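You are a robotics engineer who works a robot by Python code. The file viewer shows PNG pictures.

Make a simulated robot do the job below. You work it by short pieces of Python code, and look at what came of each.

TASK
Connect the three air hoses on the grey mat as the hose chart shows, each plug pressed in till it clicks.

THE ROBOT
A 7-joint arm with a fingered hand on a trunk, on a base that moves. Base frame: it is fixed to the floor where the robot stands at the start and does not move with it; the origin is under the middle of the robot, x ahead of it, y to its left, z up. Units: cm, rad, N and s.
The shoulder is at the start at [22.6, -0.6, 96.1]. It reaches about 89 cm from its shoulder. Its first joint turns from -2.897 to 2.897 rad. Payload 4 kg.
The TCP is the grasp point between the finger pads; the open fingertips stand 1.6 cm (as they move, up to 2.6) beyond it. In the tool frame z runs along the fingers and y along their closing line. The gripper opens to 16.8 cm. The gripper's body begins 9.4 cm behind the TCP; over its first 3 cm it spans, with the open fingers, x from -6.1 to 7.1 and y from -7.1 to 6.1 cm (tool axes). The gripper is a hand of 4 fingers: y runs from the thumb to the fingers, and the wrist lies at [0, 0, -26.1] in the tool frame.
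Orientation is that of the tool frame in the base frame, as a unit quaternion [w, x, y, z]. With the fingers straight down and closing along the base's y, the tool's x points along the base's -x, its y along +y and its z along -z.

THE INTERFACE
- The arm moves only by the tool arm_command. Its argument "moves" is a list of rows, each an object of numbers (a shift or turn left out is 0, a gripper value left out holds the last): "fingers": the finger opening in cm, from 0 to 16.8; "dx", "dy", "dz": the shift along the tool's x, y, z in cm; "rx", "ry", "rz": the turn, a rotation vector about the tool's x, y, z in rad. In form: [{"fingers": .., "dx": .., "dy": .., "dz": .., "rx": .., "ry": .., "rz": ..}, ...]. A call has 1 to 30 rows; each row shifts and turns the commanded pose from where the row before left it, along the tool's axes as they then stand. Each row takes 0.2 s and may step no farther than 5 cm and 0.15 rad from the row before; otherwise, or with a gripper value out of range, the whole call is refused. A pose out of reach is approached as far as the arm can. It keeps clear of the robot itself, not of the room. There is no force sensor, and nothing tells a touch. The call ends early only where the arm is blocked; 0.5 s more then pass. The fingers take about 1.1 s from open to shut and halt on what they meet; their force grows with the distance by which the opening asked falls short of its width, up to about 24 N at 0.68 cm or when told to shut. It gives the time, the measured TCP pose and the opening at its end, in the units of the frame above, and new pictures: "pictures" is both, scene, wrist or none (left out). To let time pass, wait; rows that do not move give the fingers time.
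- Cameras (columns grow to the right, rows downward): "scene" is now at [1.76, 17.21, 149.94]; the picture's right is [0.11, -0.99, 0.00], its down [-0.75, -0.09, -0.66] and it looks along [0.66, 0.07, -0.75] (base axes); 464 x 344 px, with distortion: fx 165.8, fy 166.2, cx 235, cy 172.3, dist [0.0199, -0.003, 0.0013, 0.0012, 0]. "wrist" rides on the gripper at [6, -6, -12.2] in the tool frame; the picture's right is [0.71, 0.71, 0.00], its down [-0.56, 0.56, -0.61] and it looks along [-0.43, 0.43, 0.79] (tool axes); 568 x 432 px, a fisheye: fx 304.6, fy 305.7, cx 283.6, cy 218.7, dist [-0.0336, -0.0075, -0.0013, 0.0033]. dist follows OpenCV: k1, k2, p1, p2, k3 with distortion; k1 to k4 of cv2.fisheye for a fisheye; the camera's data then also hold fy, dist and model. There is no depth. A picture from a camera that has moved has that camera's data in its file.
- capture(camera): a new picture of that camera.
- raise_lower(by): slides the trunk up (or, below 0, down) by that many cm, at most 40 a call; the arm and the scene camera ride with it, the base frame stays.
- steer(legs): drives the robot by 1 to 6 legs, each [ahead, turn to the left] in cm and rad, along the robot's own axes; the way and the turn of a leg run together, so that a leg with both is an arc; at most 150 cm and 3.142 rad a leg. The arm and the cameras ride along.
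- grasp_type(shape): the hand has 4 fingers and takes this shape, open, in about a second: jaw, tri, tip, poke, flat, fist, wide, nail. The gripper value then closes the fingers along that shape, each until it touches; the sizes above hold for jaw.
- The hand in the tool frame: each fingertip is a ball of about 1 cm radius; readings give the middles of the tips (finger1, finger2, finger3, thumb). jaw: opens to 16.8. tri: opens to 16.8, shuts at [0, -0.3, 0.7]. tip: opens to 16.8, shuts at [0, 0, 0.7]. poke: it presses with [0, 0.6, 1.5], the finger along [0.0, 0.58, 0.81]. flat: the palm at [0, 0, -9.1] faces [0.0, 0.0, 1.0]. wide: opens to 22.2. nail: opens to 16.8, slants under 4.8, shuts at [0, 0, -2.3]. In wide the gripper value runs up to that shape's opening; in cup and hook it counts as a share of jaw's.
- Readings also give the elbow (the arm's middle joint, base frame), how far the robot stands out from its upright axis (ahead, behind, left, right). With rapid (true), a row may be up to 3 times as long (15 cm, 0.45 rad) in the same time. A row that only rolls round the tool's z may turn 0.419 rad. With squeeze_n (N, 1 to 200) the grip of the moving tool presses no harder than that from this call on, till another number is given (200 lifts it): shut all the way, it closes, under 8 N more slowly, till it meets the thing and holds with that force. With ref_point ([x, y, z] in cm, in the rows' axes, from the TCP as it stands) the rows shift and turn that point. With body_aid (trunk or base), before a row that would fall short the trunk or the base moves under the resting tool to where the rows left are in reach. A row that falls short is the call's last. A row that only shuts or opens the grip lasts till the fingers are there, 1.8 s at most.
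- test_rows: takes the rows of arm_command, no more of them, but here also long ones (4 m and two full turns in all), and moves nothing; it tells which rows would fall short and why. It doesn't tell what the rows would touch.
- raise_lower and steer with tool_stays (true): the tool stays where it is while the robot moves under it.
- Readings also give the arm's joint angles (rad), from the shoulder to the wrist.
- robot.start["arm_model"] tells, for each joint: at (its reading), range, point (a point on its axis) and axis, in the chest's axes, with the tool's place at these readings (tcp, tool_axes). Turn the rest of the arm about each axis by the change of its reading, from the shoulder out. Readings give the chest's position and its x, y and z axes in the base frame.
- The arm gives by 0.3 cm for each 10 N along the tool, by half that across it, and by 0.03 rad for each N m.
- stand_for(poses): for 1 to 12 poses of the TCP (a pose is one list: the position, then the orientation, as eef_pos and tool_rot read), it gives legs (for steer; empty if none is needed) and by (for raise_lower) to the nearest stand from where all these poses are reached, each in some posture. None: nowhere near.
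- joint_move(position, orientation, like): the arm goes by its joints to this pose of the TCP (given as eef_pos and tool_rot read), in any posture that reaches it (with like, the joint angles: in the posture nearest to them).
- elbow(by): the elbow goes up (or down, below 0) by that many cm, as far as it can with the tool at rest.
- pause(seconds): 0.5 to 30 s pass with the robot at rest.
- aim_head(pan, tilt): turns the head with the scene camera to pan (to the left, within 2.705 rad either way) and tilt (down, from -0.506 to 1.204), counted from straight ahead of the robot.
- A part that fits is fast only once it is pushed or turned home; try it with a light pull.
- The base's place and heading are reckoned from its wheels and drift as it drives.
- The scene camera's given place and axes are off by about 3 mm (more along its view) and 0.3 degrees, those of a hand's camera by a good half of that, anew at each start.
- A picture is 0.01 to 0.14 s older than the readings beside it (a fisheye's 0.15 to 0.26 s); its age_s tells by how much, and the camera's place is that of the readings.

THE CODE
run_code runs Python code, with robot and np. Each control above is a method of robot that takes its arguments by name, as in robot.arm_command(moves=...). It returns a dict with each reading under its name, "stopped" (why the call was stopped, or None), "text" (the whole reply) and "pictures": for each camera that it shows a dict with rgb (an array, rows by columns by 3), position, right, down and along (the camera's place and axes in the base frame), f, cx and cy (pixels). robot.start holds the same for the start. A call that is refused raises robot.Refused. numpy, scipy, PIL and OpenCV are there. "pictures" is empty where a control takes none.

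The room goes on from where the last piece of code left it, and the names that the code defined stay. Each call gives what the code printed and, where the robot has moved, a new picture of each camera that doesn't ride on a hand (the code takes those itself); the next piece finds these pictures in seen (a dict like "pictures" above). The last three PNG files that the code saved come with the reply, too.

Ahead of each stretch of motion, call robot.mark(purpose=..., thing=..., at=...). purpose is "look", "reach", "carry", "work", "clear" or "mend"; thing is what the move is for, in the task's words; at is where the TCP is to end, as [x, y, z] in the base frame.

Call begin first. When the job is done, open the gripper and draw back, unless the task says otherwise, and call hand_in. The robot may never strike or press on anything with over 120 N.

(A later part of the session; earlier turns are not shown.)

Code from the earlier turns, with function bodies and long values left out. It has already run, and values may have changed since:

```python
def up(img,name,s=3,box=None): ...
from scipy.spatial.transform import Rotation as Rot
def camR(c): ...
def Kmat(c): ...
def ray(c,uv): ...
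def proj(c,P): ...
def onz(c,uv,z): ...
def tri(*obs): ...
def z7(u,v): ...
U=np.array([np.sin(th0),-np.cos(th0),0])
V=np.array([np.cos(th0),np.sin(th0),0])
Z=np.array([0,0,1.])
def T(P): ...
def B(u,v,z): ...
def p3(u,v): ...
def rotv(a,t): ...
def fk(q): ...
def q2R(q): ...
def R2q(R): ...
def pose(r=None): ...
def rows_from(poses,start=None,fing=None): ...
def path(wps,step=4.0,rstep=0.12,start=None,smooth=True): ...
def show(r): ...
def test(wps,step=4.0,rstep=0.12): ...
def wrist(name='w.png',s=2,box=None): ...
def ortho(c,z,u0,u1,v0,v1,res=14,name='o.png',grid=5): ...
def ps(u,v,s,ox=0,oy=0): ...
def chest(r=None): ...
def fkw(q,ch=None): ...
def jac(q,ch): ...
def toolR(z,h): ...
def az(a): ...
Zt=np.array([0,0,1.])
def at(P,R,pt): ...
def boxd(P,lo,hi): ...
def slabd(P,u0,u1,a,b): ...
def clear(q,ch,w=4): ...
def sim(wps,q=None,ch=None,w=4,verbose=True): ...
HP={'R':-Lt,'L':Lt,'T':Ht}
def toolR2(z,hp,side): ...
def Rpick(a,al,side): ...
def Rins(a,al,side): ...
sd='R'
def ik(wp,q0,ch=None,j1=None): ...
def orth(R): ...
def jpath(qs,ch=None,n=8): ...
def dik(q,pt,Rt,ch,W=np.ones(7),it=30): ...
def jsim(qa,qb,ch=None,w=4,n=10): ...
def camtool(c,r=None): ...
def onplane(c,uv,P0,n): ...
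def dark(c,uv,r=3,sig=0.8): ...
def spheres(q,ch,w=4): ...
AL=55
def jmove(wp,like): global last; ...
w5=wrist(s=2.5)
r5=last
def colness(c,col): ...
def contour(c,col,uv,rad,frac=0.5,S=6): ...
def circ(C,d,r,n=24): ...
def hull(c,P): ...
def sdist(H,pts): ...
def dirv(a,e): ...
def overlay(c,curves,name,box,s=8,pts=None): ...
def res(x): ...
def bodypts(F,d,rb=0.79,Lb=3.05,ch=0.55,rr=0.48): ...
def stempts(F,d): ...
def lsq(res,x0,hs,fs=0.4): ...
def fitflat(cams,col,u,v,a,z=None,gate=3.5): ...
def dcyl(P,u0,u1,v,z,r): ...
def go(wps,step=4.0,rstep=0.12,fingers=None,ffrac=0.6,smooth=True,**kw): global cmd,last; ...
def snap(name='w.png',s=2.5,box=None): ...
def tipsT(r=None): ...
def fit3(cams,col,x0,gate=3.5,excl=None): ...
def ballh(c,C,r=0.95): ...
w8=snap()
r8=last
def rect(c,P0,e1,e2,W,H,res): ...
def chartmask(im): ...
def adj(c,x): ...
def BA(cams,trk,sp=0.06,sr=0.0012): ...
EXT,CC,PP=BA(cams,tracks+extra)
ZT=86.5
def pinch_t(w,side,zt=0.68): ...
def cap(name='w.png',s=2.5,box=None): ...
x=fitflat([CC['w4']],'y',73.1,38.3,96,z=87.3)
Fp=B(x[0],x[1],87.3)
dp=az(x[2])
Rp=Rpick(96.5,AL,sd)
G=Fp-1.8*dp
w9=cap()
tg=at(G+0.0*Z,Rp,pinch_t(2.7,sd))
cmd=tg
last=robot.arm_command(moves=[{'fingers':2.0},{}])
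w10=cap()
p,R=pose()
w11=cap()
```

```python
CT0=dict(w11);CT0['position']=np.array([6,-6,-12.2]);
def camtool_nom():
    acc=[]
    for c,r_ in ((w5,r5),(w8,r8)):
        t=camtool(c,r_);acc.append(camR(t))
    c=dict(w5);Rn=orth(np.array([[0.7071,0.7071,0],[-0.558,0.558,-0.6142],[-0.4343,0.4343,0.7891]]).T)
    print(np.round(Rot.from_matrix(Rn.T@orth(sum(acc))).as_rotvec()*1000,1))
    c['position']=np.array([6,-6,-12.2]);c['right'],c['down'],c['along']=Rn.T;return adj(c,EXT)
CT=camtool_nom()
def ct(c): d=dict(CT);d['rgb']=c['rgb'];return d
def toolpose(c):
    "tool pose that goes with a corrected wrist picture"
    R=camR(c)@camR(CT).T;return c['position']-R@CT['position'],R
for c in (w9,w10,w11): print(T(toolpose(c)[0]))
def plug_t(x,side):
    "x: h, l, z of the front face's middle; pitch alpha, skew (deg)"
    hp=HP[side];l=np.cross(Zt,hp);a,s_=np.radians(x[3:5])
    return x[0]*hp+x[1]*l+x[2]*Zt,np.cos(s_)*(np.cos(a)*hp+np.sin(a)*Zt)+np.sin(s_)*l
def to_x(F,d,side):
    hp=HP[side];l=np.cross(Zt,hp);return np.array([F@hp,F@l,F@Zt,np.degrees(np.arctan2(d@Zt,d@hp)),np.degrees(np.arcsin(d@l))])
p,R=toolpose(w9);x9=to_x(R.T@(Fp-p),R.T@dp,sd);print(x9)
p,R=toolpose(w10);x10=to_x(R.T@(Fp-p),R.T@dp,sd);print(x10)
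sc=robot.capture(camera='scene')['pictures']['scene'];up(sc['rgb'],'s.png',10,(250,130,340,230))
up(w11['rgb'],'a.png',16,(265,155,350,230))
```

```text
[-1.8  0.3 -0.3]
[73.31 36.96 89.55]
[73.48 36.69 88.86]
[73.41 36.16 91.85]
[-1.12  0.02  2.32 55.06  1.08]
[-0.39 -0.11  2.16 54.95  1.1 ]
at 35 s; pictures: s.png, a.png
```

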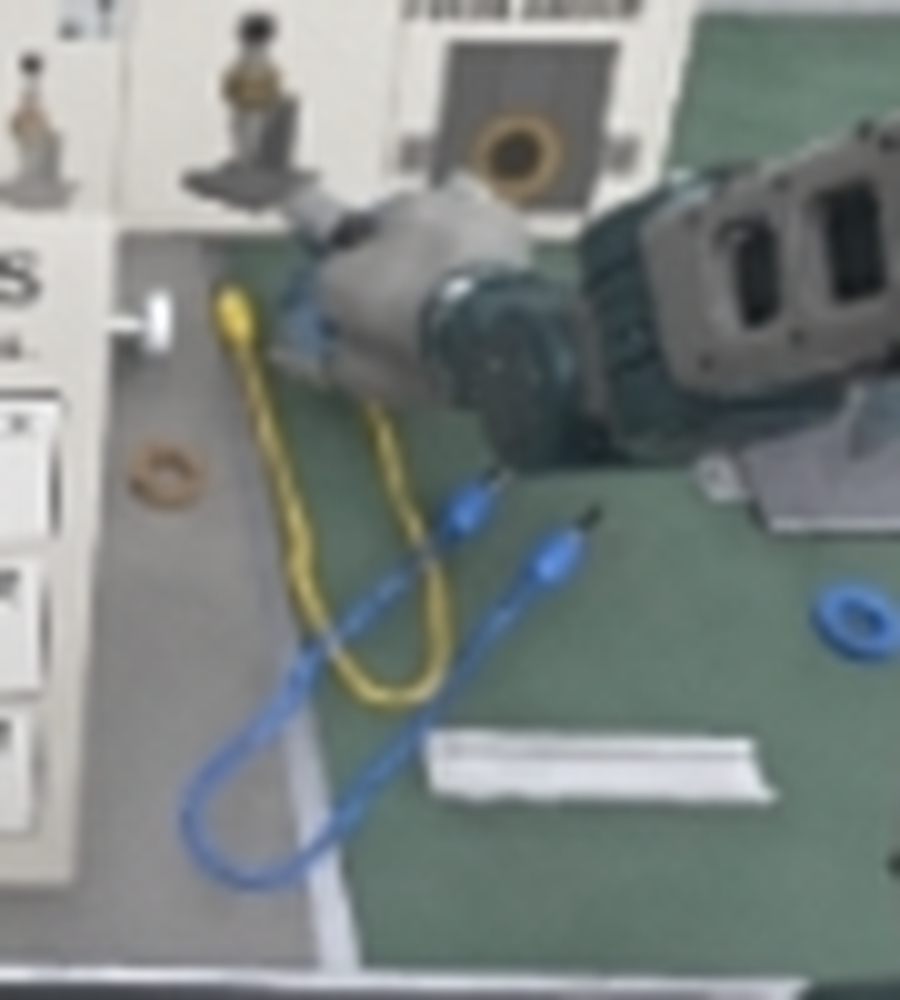

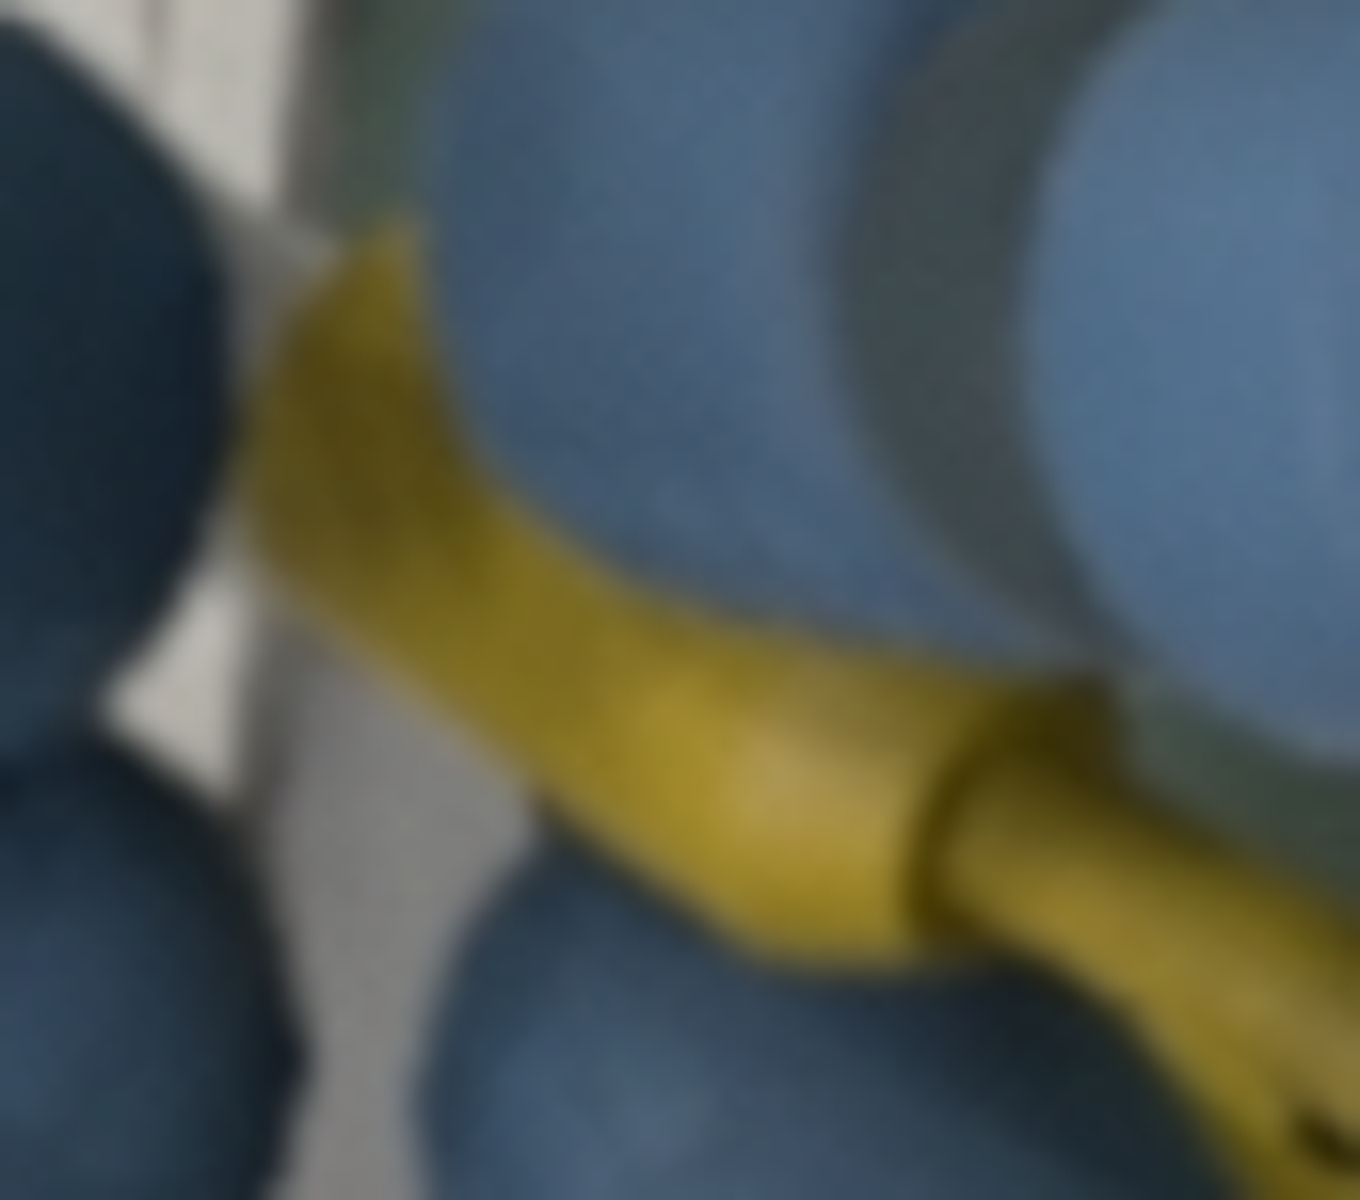

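```python
from scipy.ndimage import map_coordinates
SH=[0.8,3.05,0.55,0.48,0.08]
def bodypts(F,d,sh=None):
    rb,Lb,ch,rr,bv=sh if sh is not None else SH
    return np.r_[circ(F,d,rb-bv,48),circ(F-d*bv,d,rb,48),circ(F-d*(Lb-ch),d,rb,48),circ(F-d*Lb,d,rr,48)]
def edgepts(c,col,H,rng=3.0,keep=None,minstep=0.45):
    g=colness(c,col);H=H.reshape(-1,2).astype(float);Hc=np.r_[H,H[:1]];s_=np.r_[0,np.cumsum(np.linalg.norm(np.diff(Hc,axis=0),axis=1))]
    f=lambda t:np.c_[np.interp(t%s_[-1],s_,Hc[:,0]),np.interp(t%s_[-1],s_,Hc[:,1])]
    t=np.arange(0,s_[-1],1.0);P=f(t);tn=f(t+1)-f(t-1);tn/=np.linalg.norm(tn,axis=1)[:,None];n=np.c_[tn[:,1],-tn[:,0]]
    n*=np.sign(((P-H.mean(0))*n).sum(1))[:,None];ks=np.arange(-rng-2,rng+2.01,0.25);out=[]
    for p,nn in zip(P,n):
        if keep is not None and not keep(p): continue
        q=p+ks[:,None]*nn;v=map_coordinates(g,[q[:,1],q[:,0]],order=1,mode='nearest');gr=-np.gradient(v);gr=np.convolve(gr,np.ones(5)/5,'same')
        i=8+gr[8:-8].argmax();a,b=v[i-8],v[i+8]
        if a<20 or a-b<minstep*a or b>0.45*a: continue
        w=np.maximum(gr[i-8:i+9]-0.3*gr[i],0);out.append(p+nn*(w@ks[i-8:i+9])/w.sum())
    return np.array(out).reshape(-1,2)
views=[CC[k] for k in('w4','w5','w6','w7','w8')]
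x=np.r_[73.17,38.22,87.3,96,0,SH]
for it in range(2):
    ob=[(c,edgepts(c,'y',hull(c,bodypts(B(*x[:3]),dirv(x[3],x[4]),x[5:])))) for c in views]
    res=lambda x:np.concatenate([sdist(hull(c,bodypts(B(*x[:3]),dirv(x[3],x[4]),x[5:])),p) for c,p in ob])
    s_=lsq(res,x,[.01,.01,.01,.2,.2,.01,.01,.01,.01,.01]);x=s_.x;print(x,np.median(abs(s_.fun)))
c=CC['w7'];F=B(*x[:3]);d=dirv(x[3],x[4])
overlay(c,[hull(c,bodypts(F,d,x[5:])),hull(c,stempts(F,d))],'a.png',(255,60,365,135),12,ob[3][1]);
```

```text
[73.19 38.21 87.26 96.68 -3.28  0.78  3.07  0.56  0.51  0.1 ] 0.21853361971369378
[73.19 38.21 87.26 96.53 -3.02  0.78  3.06  0.55  0.51  0.1 ] 0.22548578924106685
at 35 s; pictures: a.png
```

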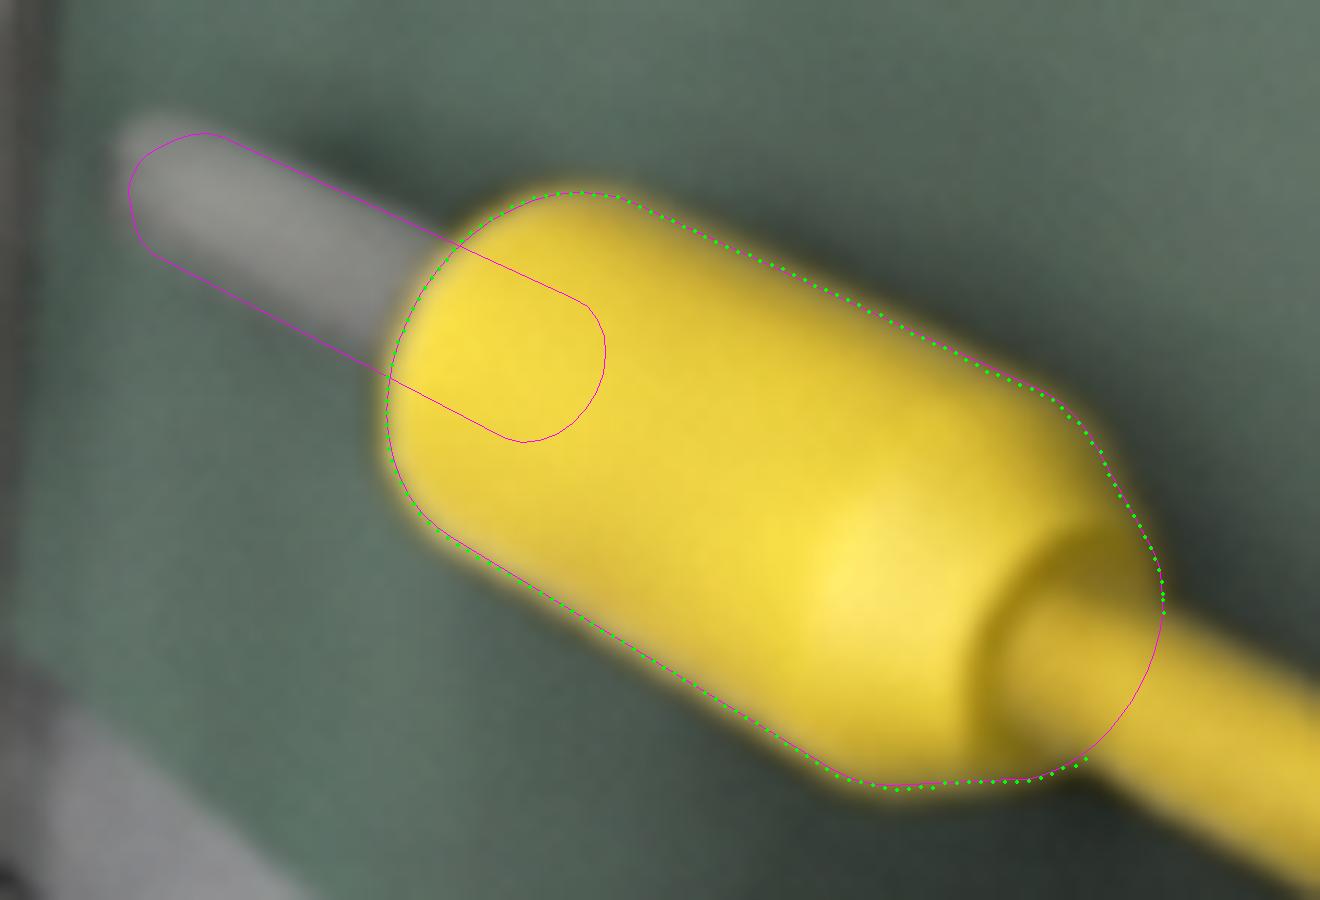

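```python
SH=[0.79,3.06,0.55,0.51,0.1]
def fithand(c,col,x0,side,free=(0,2,3),keepf=None,verbose=True):
    c=ct(c);x=np.array(x0,float);free=list(free)
    for rng in (4.0,2.0):
        F,d=plug_t(x,side);a,b=proj(c,[F,F-2.5*d]);t=(b-a)/np.linalg.norm(b-a);n=np.array([-t[1],t[0]]);n*=np.sign(n[1])
        keep=keepf or (lambda p:((p-a)@n>-3 and (p-a)@t<0) or ((p-a)@n>8 and (p-b)@t<8))
        pts=edgepts(c,col,hull(c,bodypts(F,d)),rng,keep)
        def res(y):
            xx=x.copy();xx[free]=y;return sdist(hull(c,bodypts(*plug_t(xx,side))),pts)
        s_=lsq(res,x[free],np.array([.01,.01,.01,.2,.2])[free]);x[free]=s_.x
    if verbose: print('hand fit',x,'res %.2f'%np.median(abs(s_.fun)),len(pts))
    return x,pts
def showhand(c,x,side,pts=None,name='a.png',box=(230,110,370,250),s=8,extra=[]):
    c=ct(c);F,d=plug_t(x,side);return overlay(c,[hull(c,bodypts(F,d)),hull(c,stempts(F,d))]+extra,name,box,s,pts)
xa,pa=fithand(w9,'y',x9,sd);showhand(w9,xa,sd,pa,'a.png')
x0=x10.copy();x0[1]=0.02
xb,pb=fithand(w10,'y',x0,sd)
xc,pc=fithand(w11,'y',x0,sd);showhand(w11,xc,sd,pc,'b.png');
F,d=plug_t(xc,sd);tp=np.array(last['fingertips']);m=(tp[0]+tp[1])/2;print('pinch behind the front',(F-m)@d,'axis above pinch',np.cross(d,np.cross(F-m,d))@HP[sd])
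```

```text
hand fit [-1.14  0.02  2.23 55.75  1.08] res 0.07 68
hand fit [-0.37  0.02  2.32 53.9   1.1 ] res 0.10 68
hand fit [-0.35  0.02  2.32 53.29  1.1 ] res 0.11 68
pinch behind the front 2.0564685918612278 axis above pinch -0.12484114616966899
at 35 s; pictures: a.png, b.png
```

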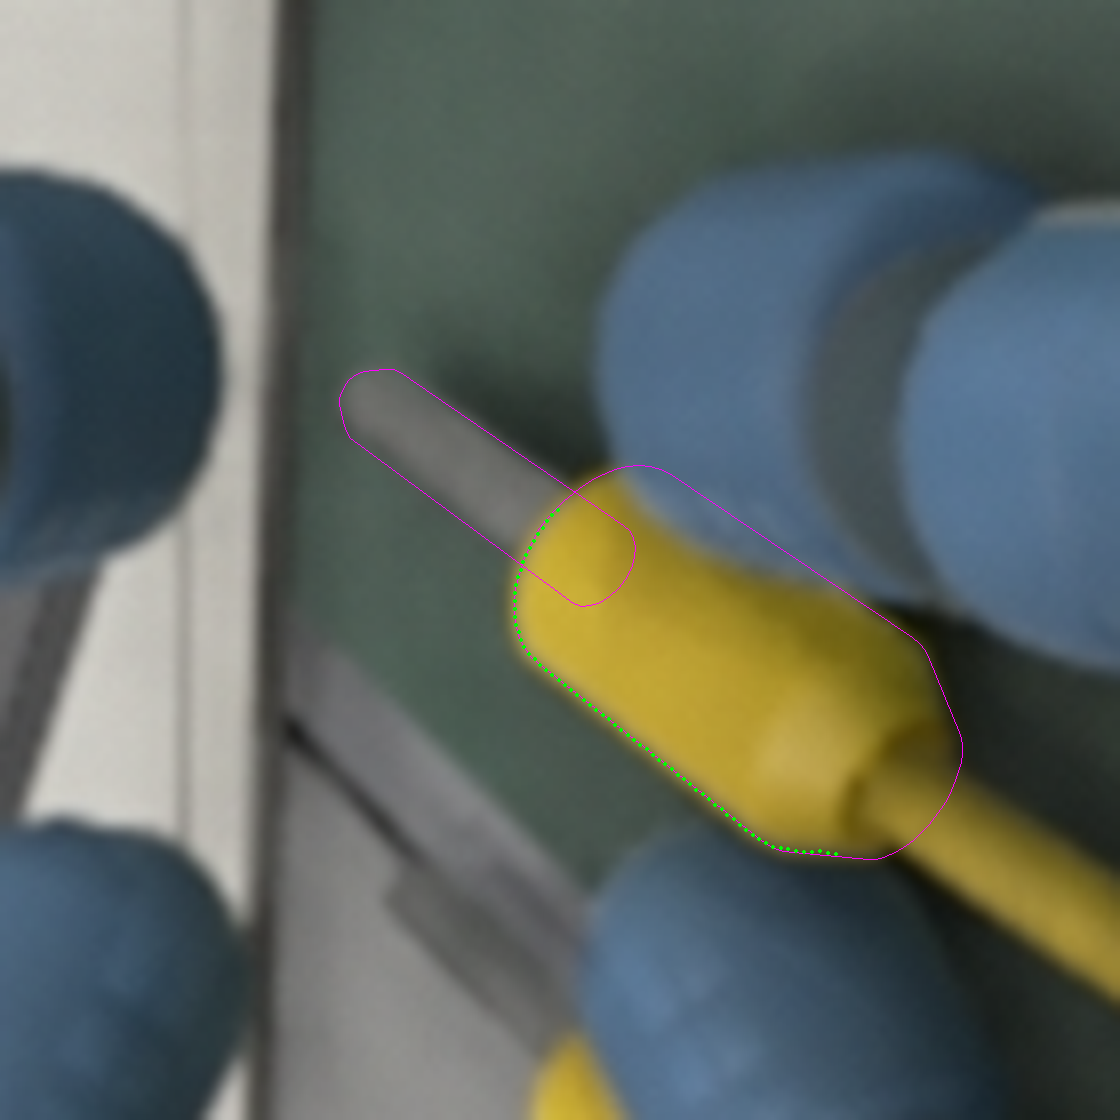

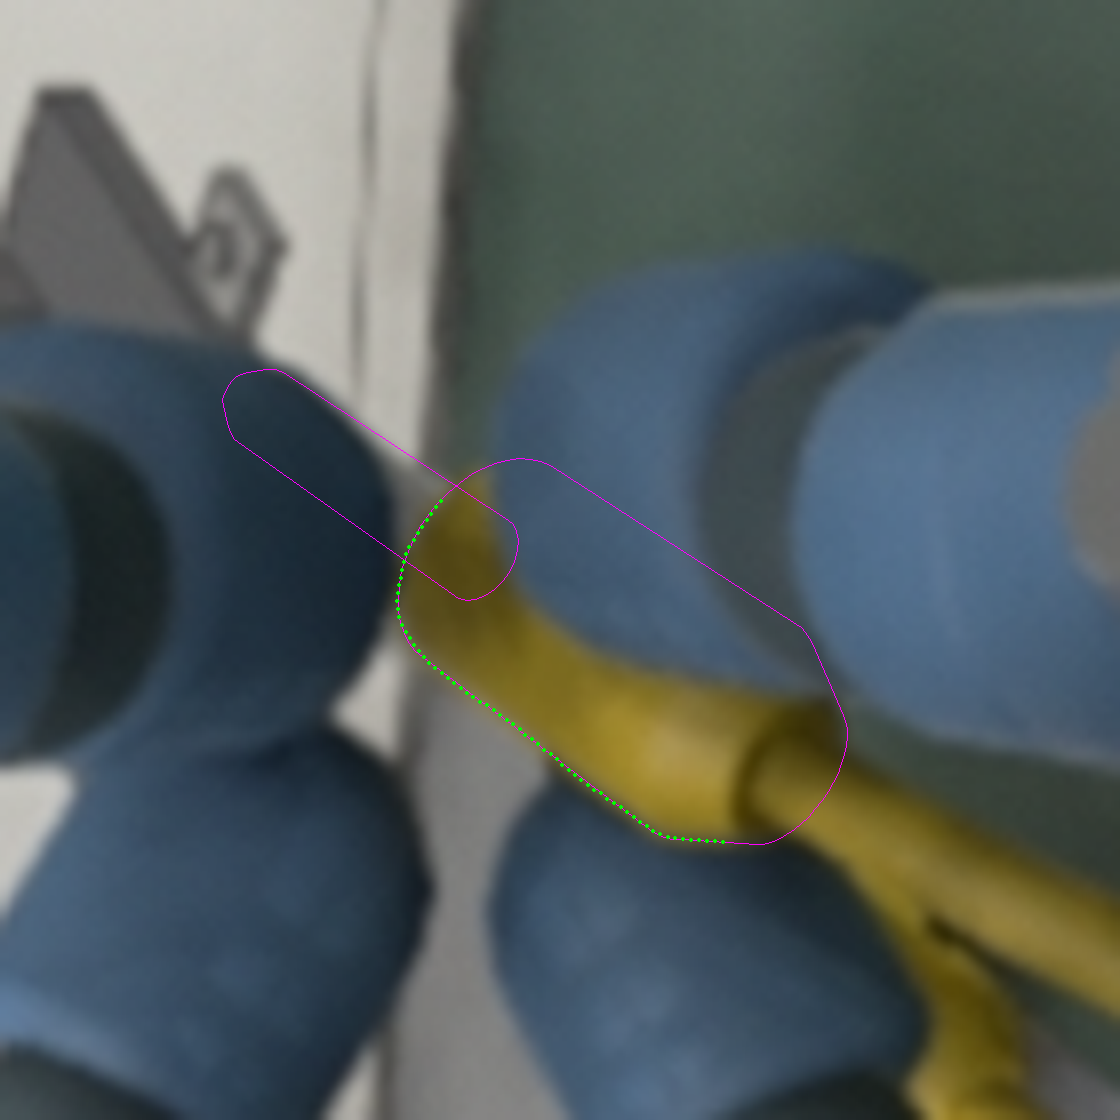

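```python
PORT={'PULL':B(57.33,34.43,91.45),'PUSH':B(43.38,34.46,91.47),'B2':B(31.38,32.06,91.52)}
def Rplug(x,side,a):
    "tool rotation that points the held plug straight down, the wrist leaning to azimuth a"
    F,d=plug_t(x,side);e=Zt-d*(d@Zt);e/=np.linalg.norm(e)
    M=np.array([d,e,np.cross(d,e)]).T;N=np.array([-Z,-az(a),np.cross(Z,az(a))]).T;return N@M.T
def tip_t(x,side): F,d=plug_t(x,side);return F+3.0*d
xh=xc.copy();xh[3]-=0.5
pt=pinch_t(2.3,sd);LA=5
Ri=Rplug(xh,sd,LA)
wps=[at(B(70,35,96),Rpick(92,35,sd),pt),at(B(62,34.5,101),Rpick(60,0,sd),pt),at(PORT['PUSH']+4.5*Z+0.5*U,Ri,tip_t(xh,sd))]
q=sim(wps+[at(PORT['PUSH']-3*Z,Ri,tip_t(xh,sd))],w=2.3)
for p,R in path(wps,3,0.12,start=cmd): print(T(p+R@tip_t(xh,sd)),end=' ')
test(wps)
```

```text
[69.97 35.8  97.39] q [ 0.94 -1.15  0.24  2.06  0.11  0.23 -2.23] err 0.01 marg 0.31 [(3.6, 'table', 'dist'), (4.9, 'pusher', 'dist'), (5.4, 'washer', 'prox')] sh [ 76.98 -11.96]
[ 62.72  35.76 101.68] q [ 0.53 -0.73  0.5   1.35  0.    1.3  -1.62] err 0.02 marg 0.52 [(6.0, 'pusher', 'dist'), (6.9, 'chart1', 'J6'), (8.8, 'chart2', 'prox')] sh [71.92 -7.48]
[ 45.55  34.64 100.61] q [ 0.09 -0.01  0.6   1.48 -1.1   0.84 -0.05] err 0.02 marg 0.30 [(3.6, 'chart1', 'cam'), (7.1, 'pusher', 'dist'), (8.1, 'chart2', 'prox')] sh [64.99 -5.34]
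[45.05 34.64 93.11] q [ 0.08 -0.03  0.69  1.61 -0.9   0.7  -0.3 ] err 0.02 marg 0.40 [(-0.4, 'pusher', 'dist'), (3.8, 'chart1', 'cam'), (4.8, 'table', 'dist')] sh [64.88 -5.33]
[72.4  40.79 91.1 ] [71.45 40.42 92.33] [70.5  40.   93.57] [69.62 39.61 94.41] [68.8  39.31 94.77] [67.97 38.97 95.08] [67.1  38.61 95.42] [66.2  38.21 95.78] [65.26 37.78 96.18] [64.29 37.34 96.61] [62.97 36.91 96.85] [61.12 36.55 96.73] [59.15 36.22 96.57] [57.15 35.91 96.42] [55.14 35.61 96.29] [53.11 35.34 96.19] [51.07 35.1  96.1 ] [49.02 34.88 96.04] [46.96 34.69 96.  ] [44.91 34.53 95.97] [43.88 34.46 95.97] 21 every row is in reach
fingertips at the last pose, as now bent (base frame): [[69.6, 44.7, 101.1], [72.2, 46.0, 101.1], [72.7, 43.9, 100.0], [71.0, 42.9, 99.8]]
at 37 s; pictures: scene
```

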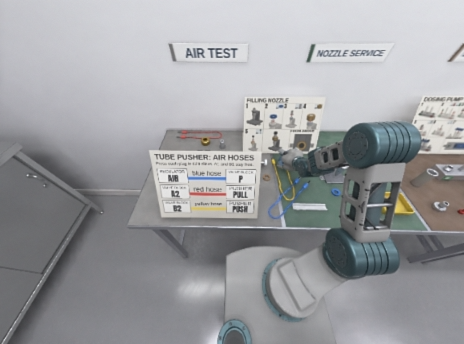

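```python
robot.mark(purpose='carry',thing='yellow hose plug to PUSH',at=list(map(float,wps[-1][0])))
go(wps,step=3,rstep=0.11)
w12=cap()
xd,pd_=fithand(w12,'y',xc,sd)
def ringh(c,P,r=0.95): return proj(c,circ(P,Z,r,32))
showhand(w12,xd,sd,pd_,'a.png',box=(180,60,380,250),s=6,extra=[ringh(w12,PORT['PUSH']),ringh(w12,PORT['PUSH'],.37)])
sc=robot.capture(camera='scene')['pictures']['scene'];up(sc['rgb'],'s.png',7,(190,100,360,230))
```

```text
t 41.9 stopped None tcp [ 71.45  43.91 100.75] T [ 45.61  34.58 100.75] w 2.02 q [0.077, 0.01, 0.604, 1.475, -1.114, 0.841, -0.042] elbowT [ 66.35  12.38 130.37] trunk [-58.8, 0.2]
  errT [ 0.06 -0.06  0.14] [3. 4. 6.] tips [[1.89, 0.05, 0.74], [0.04, 1.96, 0.68], [-1.84, -0.06, 0.76], [0.0, -1.99, 0.71]]
numpy/_core/fromnumeric.py:3860: RuntimeWarning: Mean of empty slice.
  return _methods._mean(a, axis=axis, dtype=dtype,
numpy/_core/_methods.py:144: RuntimeWarning: invalid value encountered in scalar divide
  ret = ret.dtype.type(ret / rcount)
hand fit [-0.35  0.02  2.32 53.29  1.1 ] res nan 0
at 42 s; pictures: scene, w.png, a.png, s.png
```

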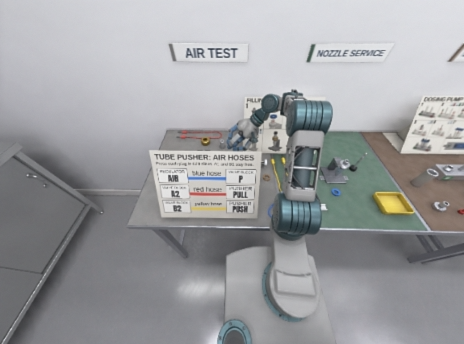

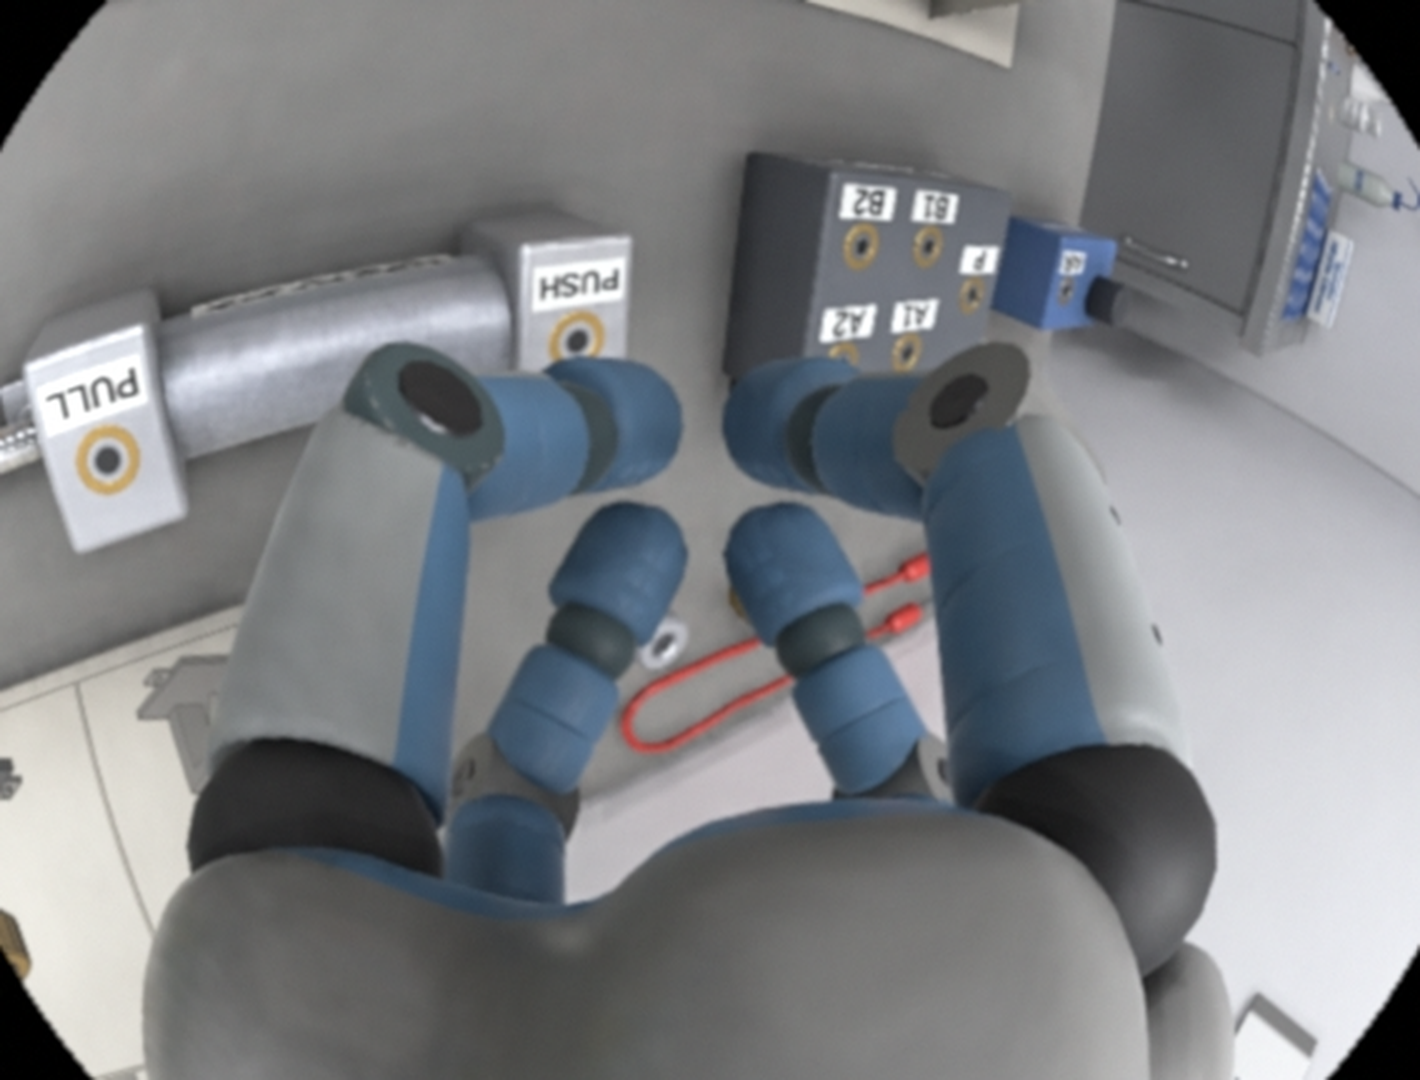

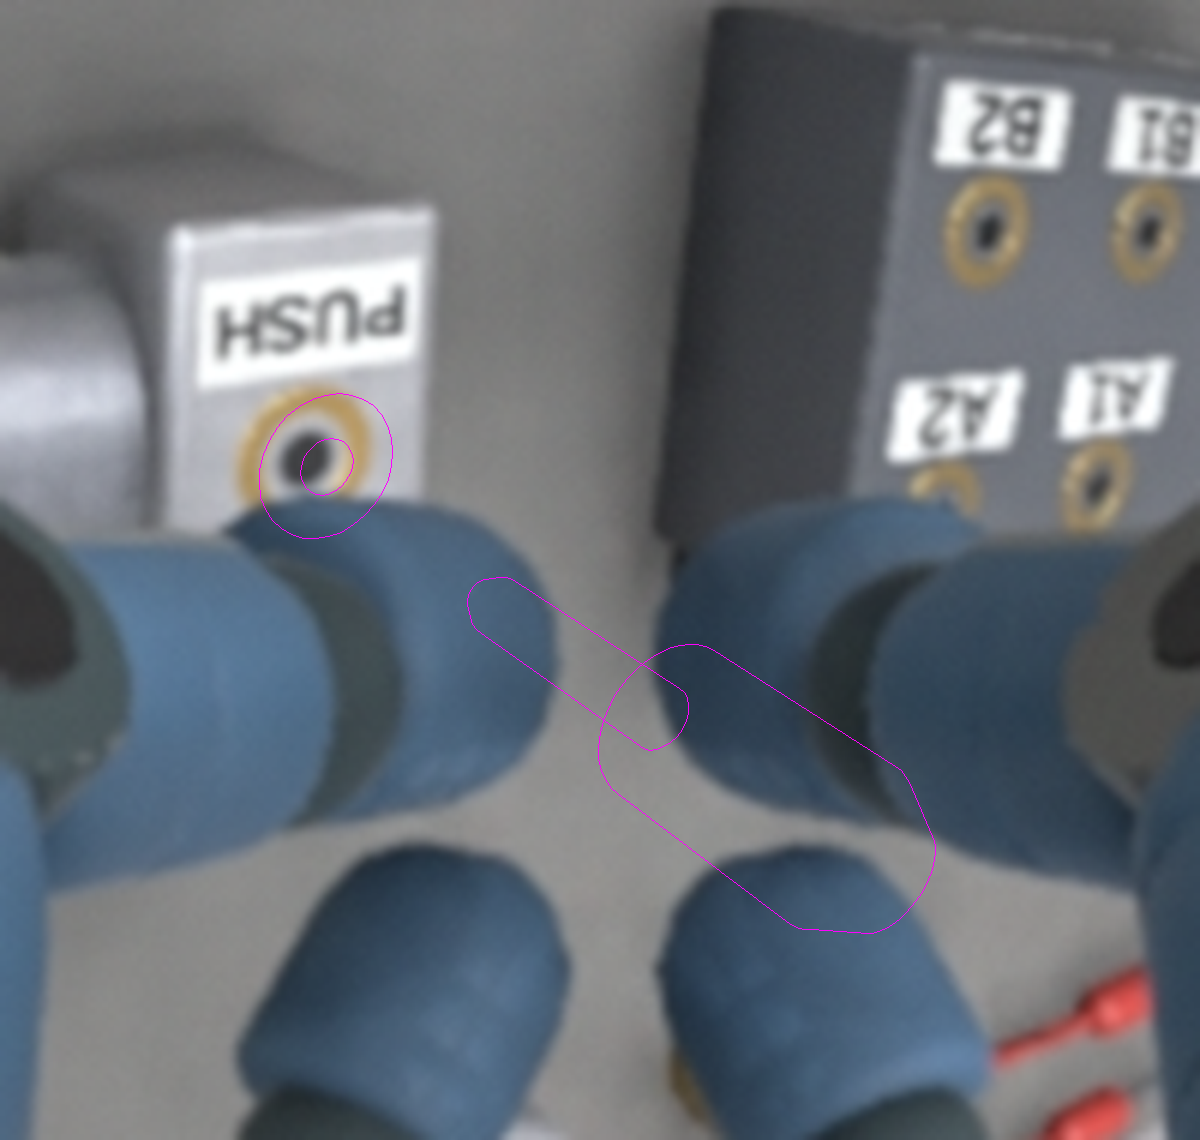

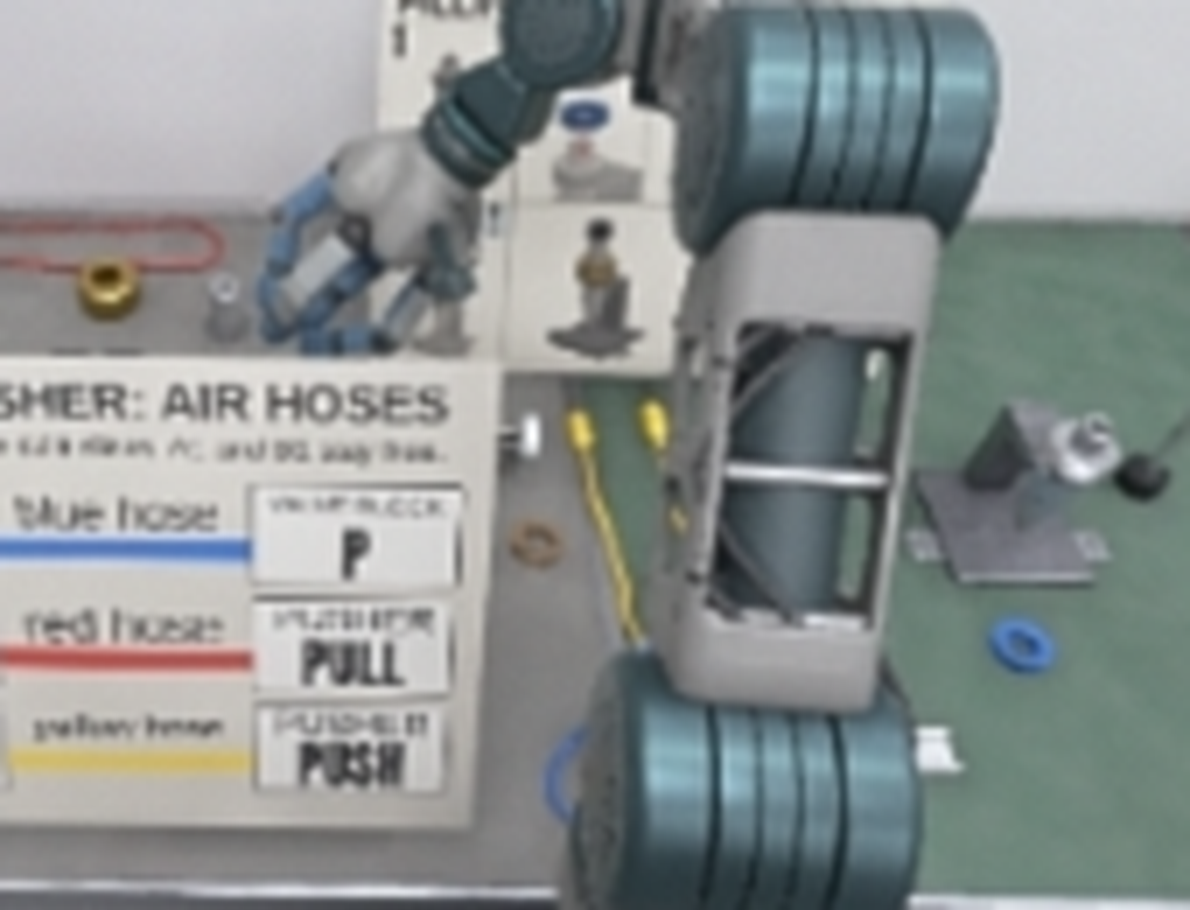

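```python
r12=last;cmd12=cmd
pt=pinch_t(4.0,sd);Rp=Rpick(96,AL,sd)
wps=[at(B(60,34.5,100),Rpick(60,0,sd),pt),at(B(68,35,96),Rpick(92,35,sd),pt),at(B(70.5,35,93),Rp,pt)]
sim(wps,w=4)
robot.mark(purpose='mend',thing='yellow hose, first plug',at=list(map(float,B(73.3,37,89))))
go(wps,step=3.5,rstep=0.13,fingers=4.0)
w13=cap()
sc=robot.capture(camera='scene')['pictures']['scene'];up(sc['rgb'],'s.png',10,(250,130,340,230))
```

```text
[ 61.03  36.28 100.68] q [ 0.43 -0.64  0.5   1.38  0.    1.26 -1.62] err 0.01 marg 0.30 [(3.8, 'chart1', 'cam'), (6.9, 'pusher', 'dist'), (7.2, 'chart2', 'prox')] sh [70.5  -6.72]
[67.95 36.29 97.73] q [ 0.81 -1.05  0.2   2.1   0.13  0.23 -2.21] err 0.02 marg 0.46 [(5.1, 'pusher', 'dist'), (5.6, 'chart1', 'J6'), (7.6, 'chart2', 'prox')] sh [ 75.57 -10.28]
[70.44 35.62 95.07] q [ 0.97 -1.16  0.32  2.38  0.09 -0.52 -2.26] err 0.01 marg 0.19 [(3.4, 'pusher', 'dist'), (5.3, 'chart1', 'J6'), (5.7, 'table', 'dist')] sh [ 77.31 -12.41]
t 46.1 stopped None tcp [81.66 21.22 95.21] T [70.47 35.64 95.21] w 4.0 q [0.944, -1.122, 0.298, 2.402, 0.077, -0.517, -2.276] elbowT [ 74.89  -1.09 134.33] trunk [-58.8, 0.2]
  errT [0.03 0.03 0.14] [-3. -3.  1.] tips [[3.02, 0.04, 0.68], [0.02, 2.87, 0.66], [-2.96, -0.06, 0.63], [-0.05, -2.89, 0.71]]
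at 46 s; pictures: scene, w.png, s.png
```

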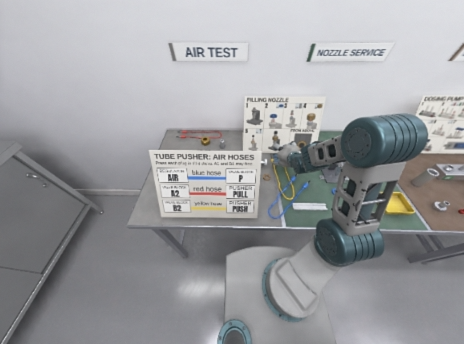

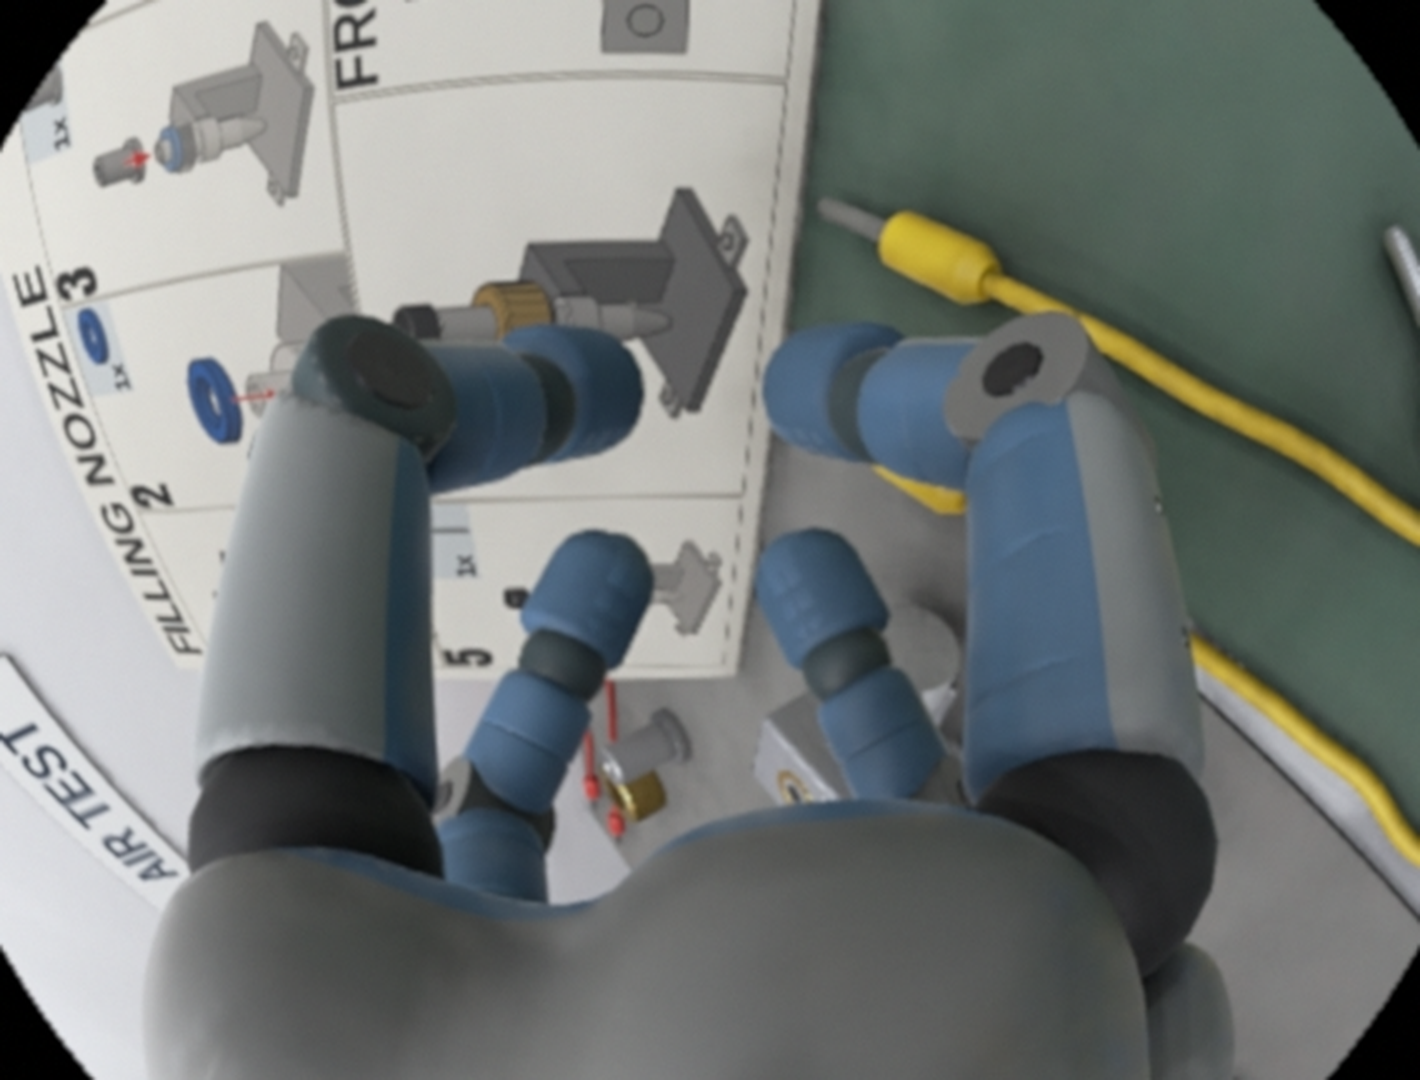

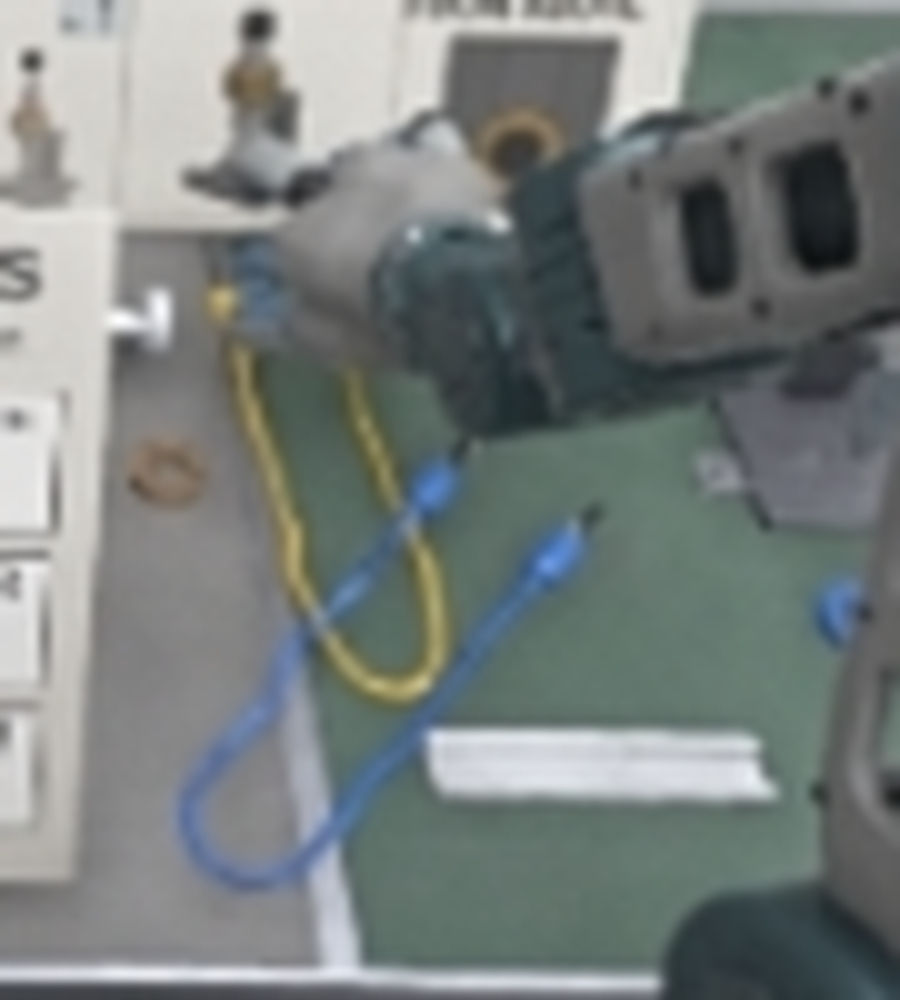

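```python
def cmdcam(c,wp=None,wgt=0.5):
    "camera pose averaged from the reading and the commanded pose"
    p,R=wp or cmd;d=dict(c);Rc=orth((1-wgt)*camR(c)+wgt*R@camR(CT))
    d['position']=(1-wgt)*c['position']+wgt*(p+R@CT['position']);d['right'],d['down'],d['along']=Rc.T;return d
def fitflat2(c,col,u,v,a,z=None,rngs=(5,3,2)):
    z=z or ZT+0.8;x=np.array([u,v,a],float)
    for g in rngs:
        pts=edgepts(c,col,hull(c,bodypts(B(x[0],x[1],z),dirv(x[2],0))),g)
        s_=lsq(lambda x:sdist(hull(c,bodypts(B(x[0],x[1],z),dirv(x[2],0))),pts),x,[.01,.01,.2]);x=s_.x
    print('flat fit',x,'res %.2f'%np.median(abs(s_.fun)),len(pts));return x
c=cmdcam(w13)
P1=T(onz(c,ps(893,238,2.5),87.3));print(P1,T(onz(c,ps(820,205,2.5),87.3)))
x=fitflat2(c,'y',P1[0],P1[1]-0.1,96)
Fp=B(x[0],x[1],87.3);dp=az(x[2])
overlay(c,[hull(c,bodypts(Fp,dp)),hull(c,stempts(Fp,dp))],'a.png',(315,60,425,135),10);
```

```text
[73.97 38.79 87.3 ] [73.96 41.61 87.3 ]
flat fit [74.   38.64 92.12] res 0.35 125
at 46 s; pictures: a.png
```

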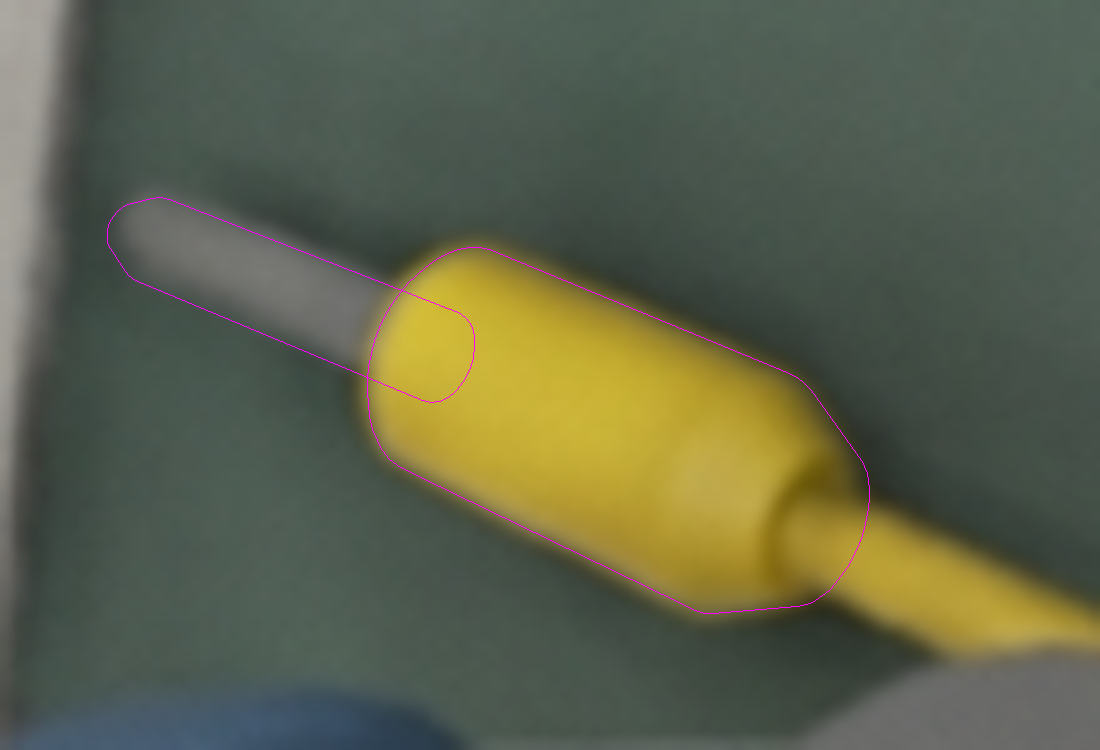

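```python
Rp=Rpick(92,AL,sd);G=Fp-1.4*dp
robot.mark(purpose='mend',thing='yellow hose, first plug',at=list(map(float,at(G,Rp,pinch_t(2.7,sd))[0])))
go([at(G+2.6*Z-0.3*U,Rp,pinch_t(4.0,sd)),at(G+0.12*Z,Rp,pinch_t(4.0,sd))],step=1.8,smooth=False)
w14=cap('w0.png')
tg=at(G-0.03*Z,Rp,pinch_t(2.65,sd))
last=robot.arm_command(moves=[{'fingers':3.2}]+rows_from([tg],start=cmd)+[{'fingers':1.9}],squeeze_n=16);cmd=tg;show(last);print(last['fingertips']);print(tipsT(),T(tg[0]))
w15=cap()
x0=to_x(Rp.T@(Fp-tg[0]),Rp.T@dp,sd);x0[1]=0;print(x0)
xb,pb=fithand(w15,'y',x0,sd);showhand(w15,xb,sd,pb,'b.png');
```

```text
t 47.9 stopped None tcp [84.98 18.64 89.54] T [74.1  37.77 89.54] w 4.0 q [0.955, -1.04, 0.553, 2.29, 0.059, -0.66, -2.288] elbowT [ 75.34   4.67 131.05] trunk [-58.8, 0.2]
  errT [ 0.06 -0.09  0.05] [-1. -1.  3.] tips [[3.02, 0.04, 0.68], [0.02, 2.87, 0.66], [-2.96, -0.06, 0.63], [-0.05, -2.89, 0.71]]
t 50.6 stopped None tcp [84.7  18.56 89.14] T [74.07 37.48 89.14] w 2.12 q [0.955, -1.044, 0.564, 2.299, 0.063, -0.679, -2.283] elbowT [ 75.7    4.96 130.68] trunk [-58.8, 0.2]
[[1.91, -0.01, 0.58], [-0.03, 1.84, 0.59], [-0.8, -0.01, 0.11], [-0.11, -1.22, 0.36]]
[[75.44 37.24 87.71]
 [72.76 37.18 87.75]
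 [73.49 37.88 89.55]
 [74.82 38.34 89.71]] [74.04 37.59 88.95]
[-0.75  0.    1.81 55.   -0.12]
hand fit [-0.77  0.    2.12 55.23 -0.12] res 0.11 58
at 51 s; pictures: scene, w0.png, w.png, b.png
```

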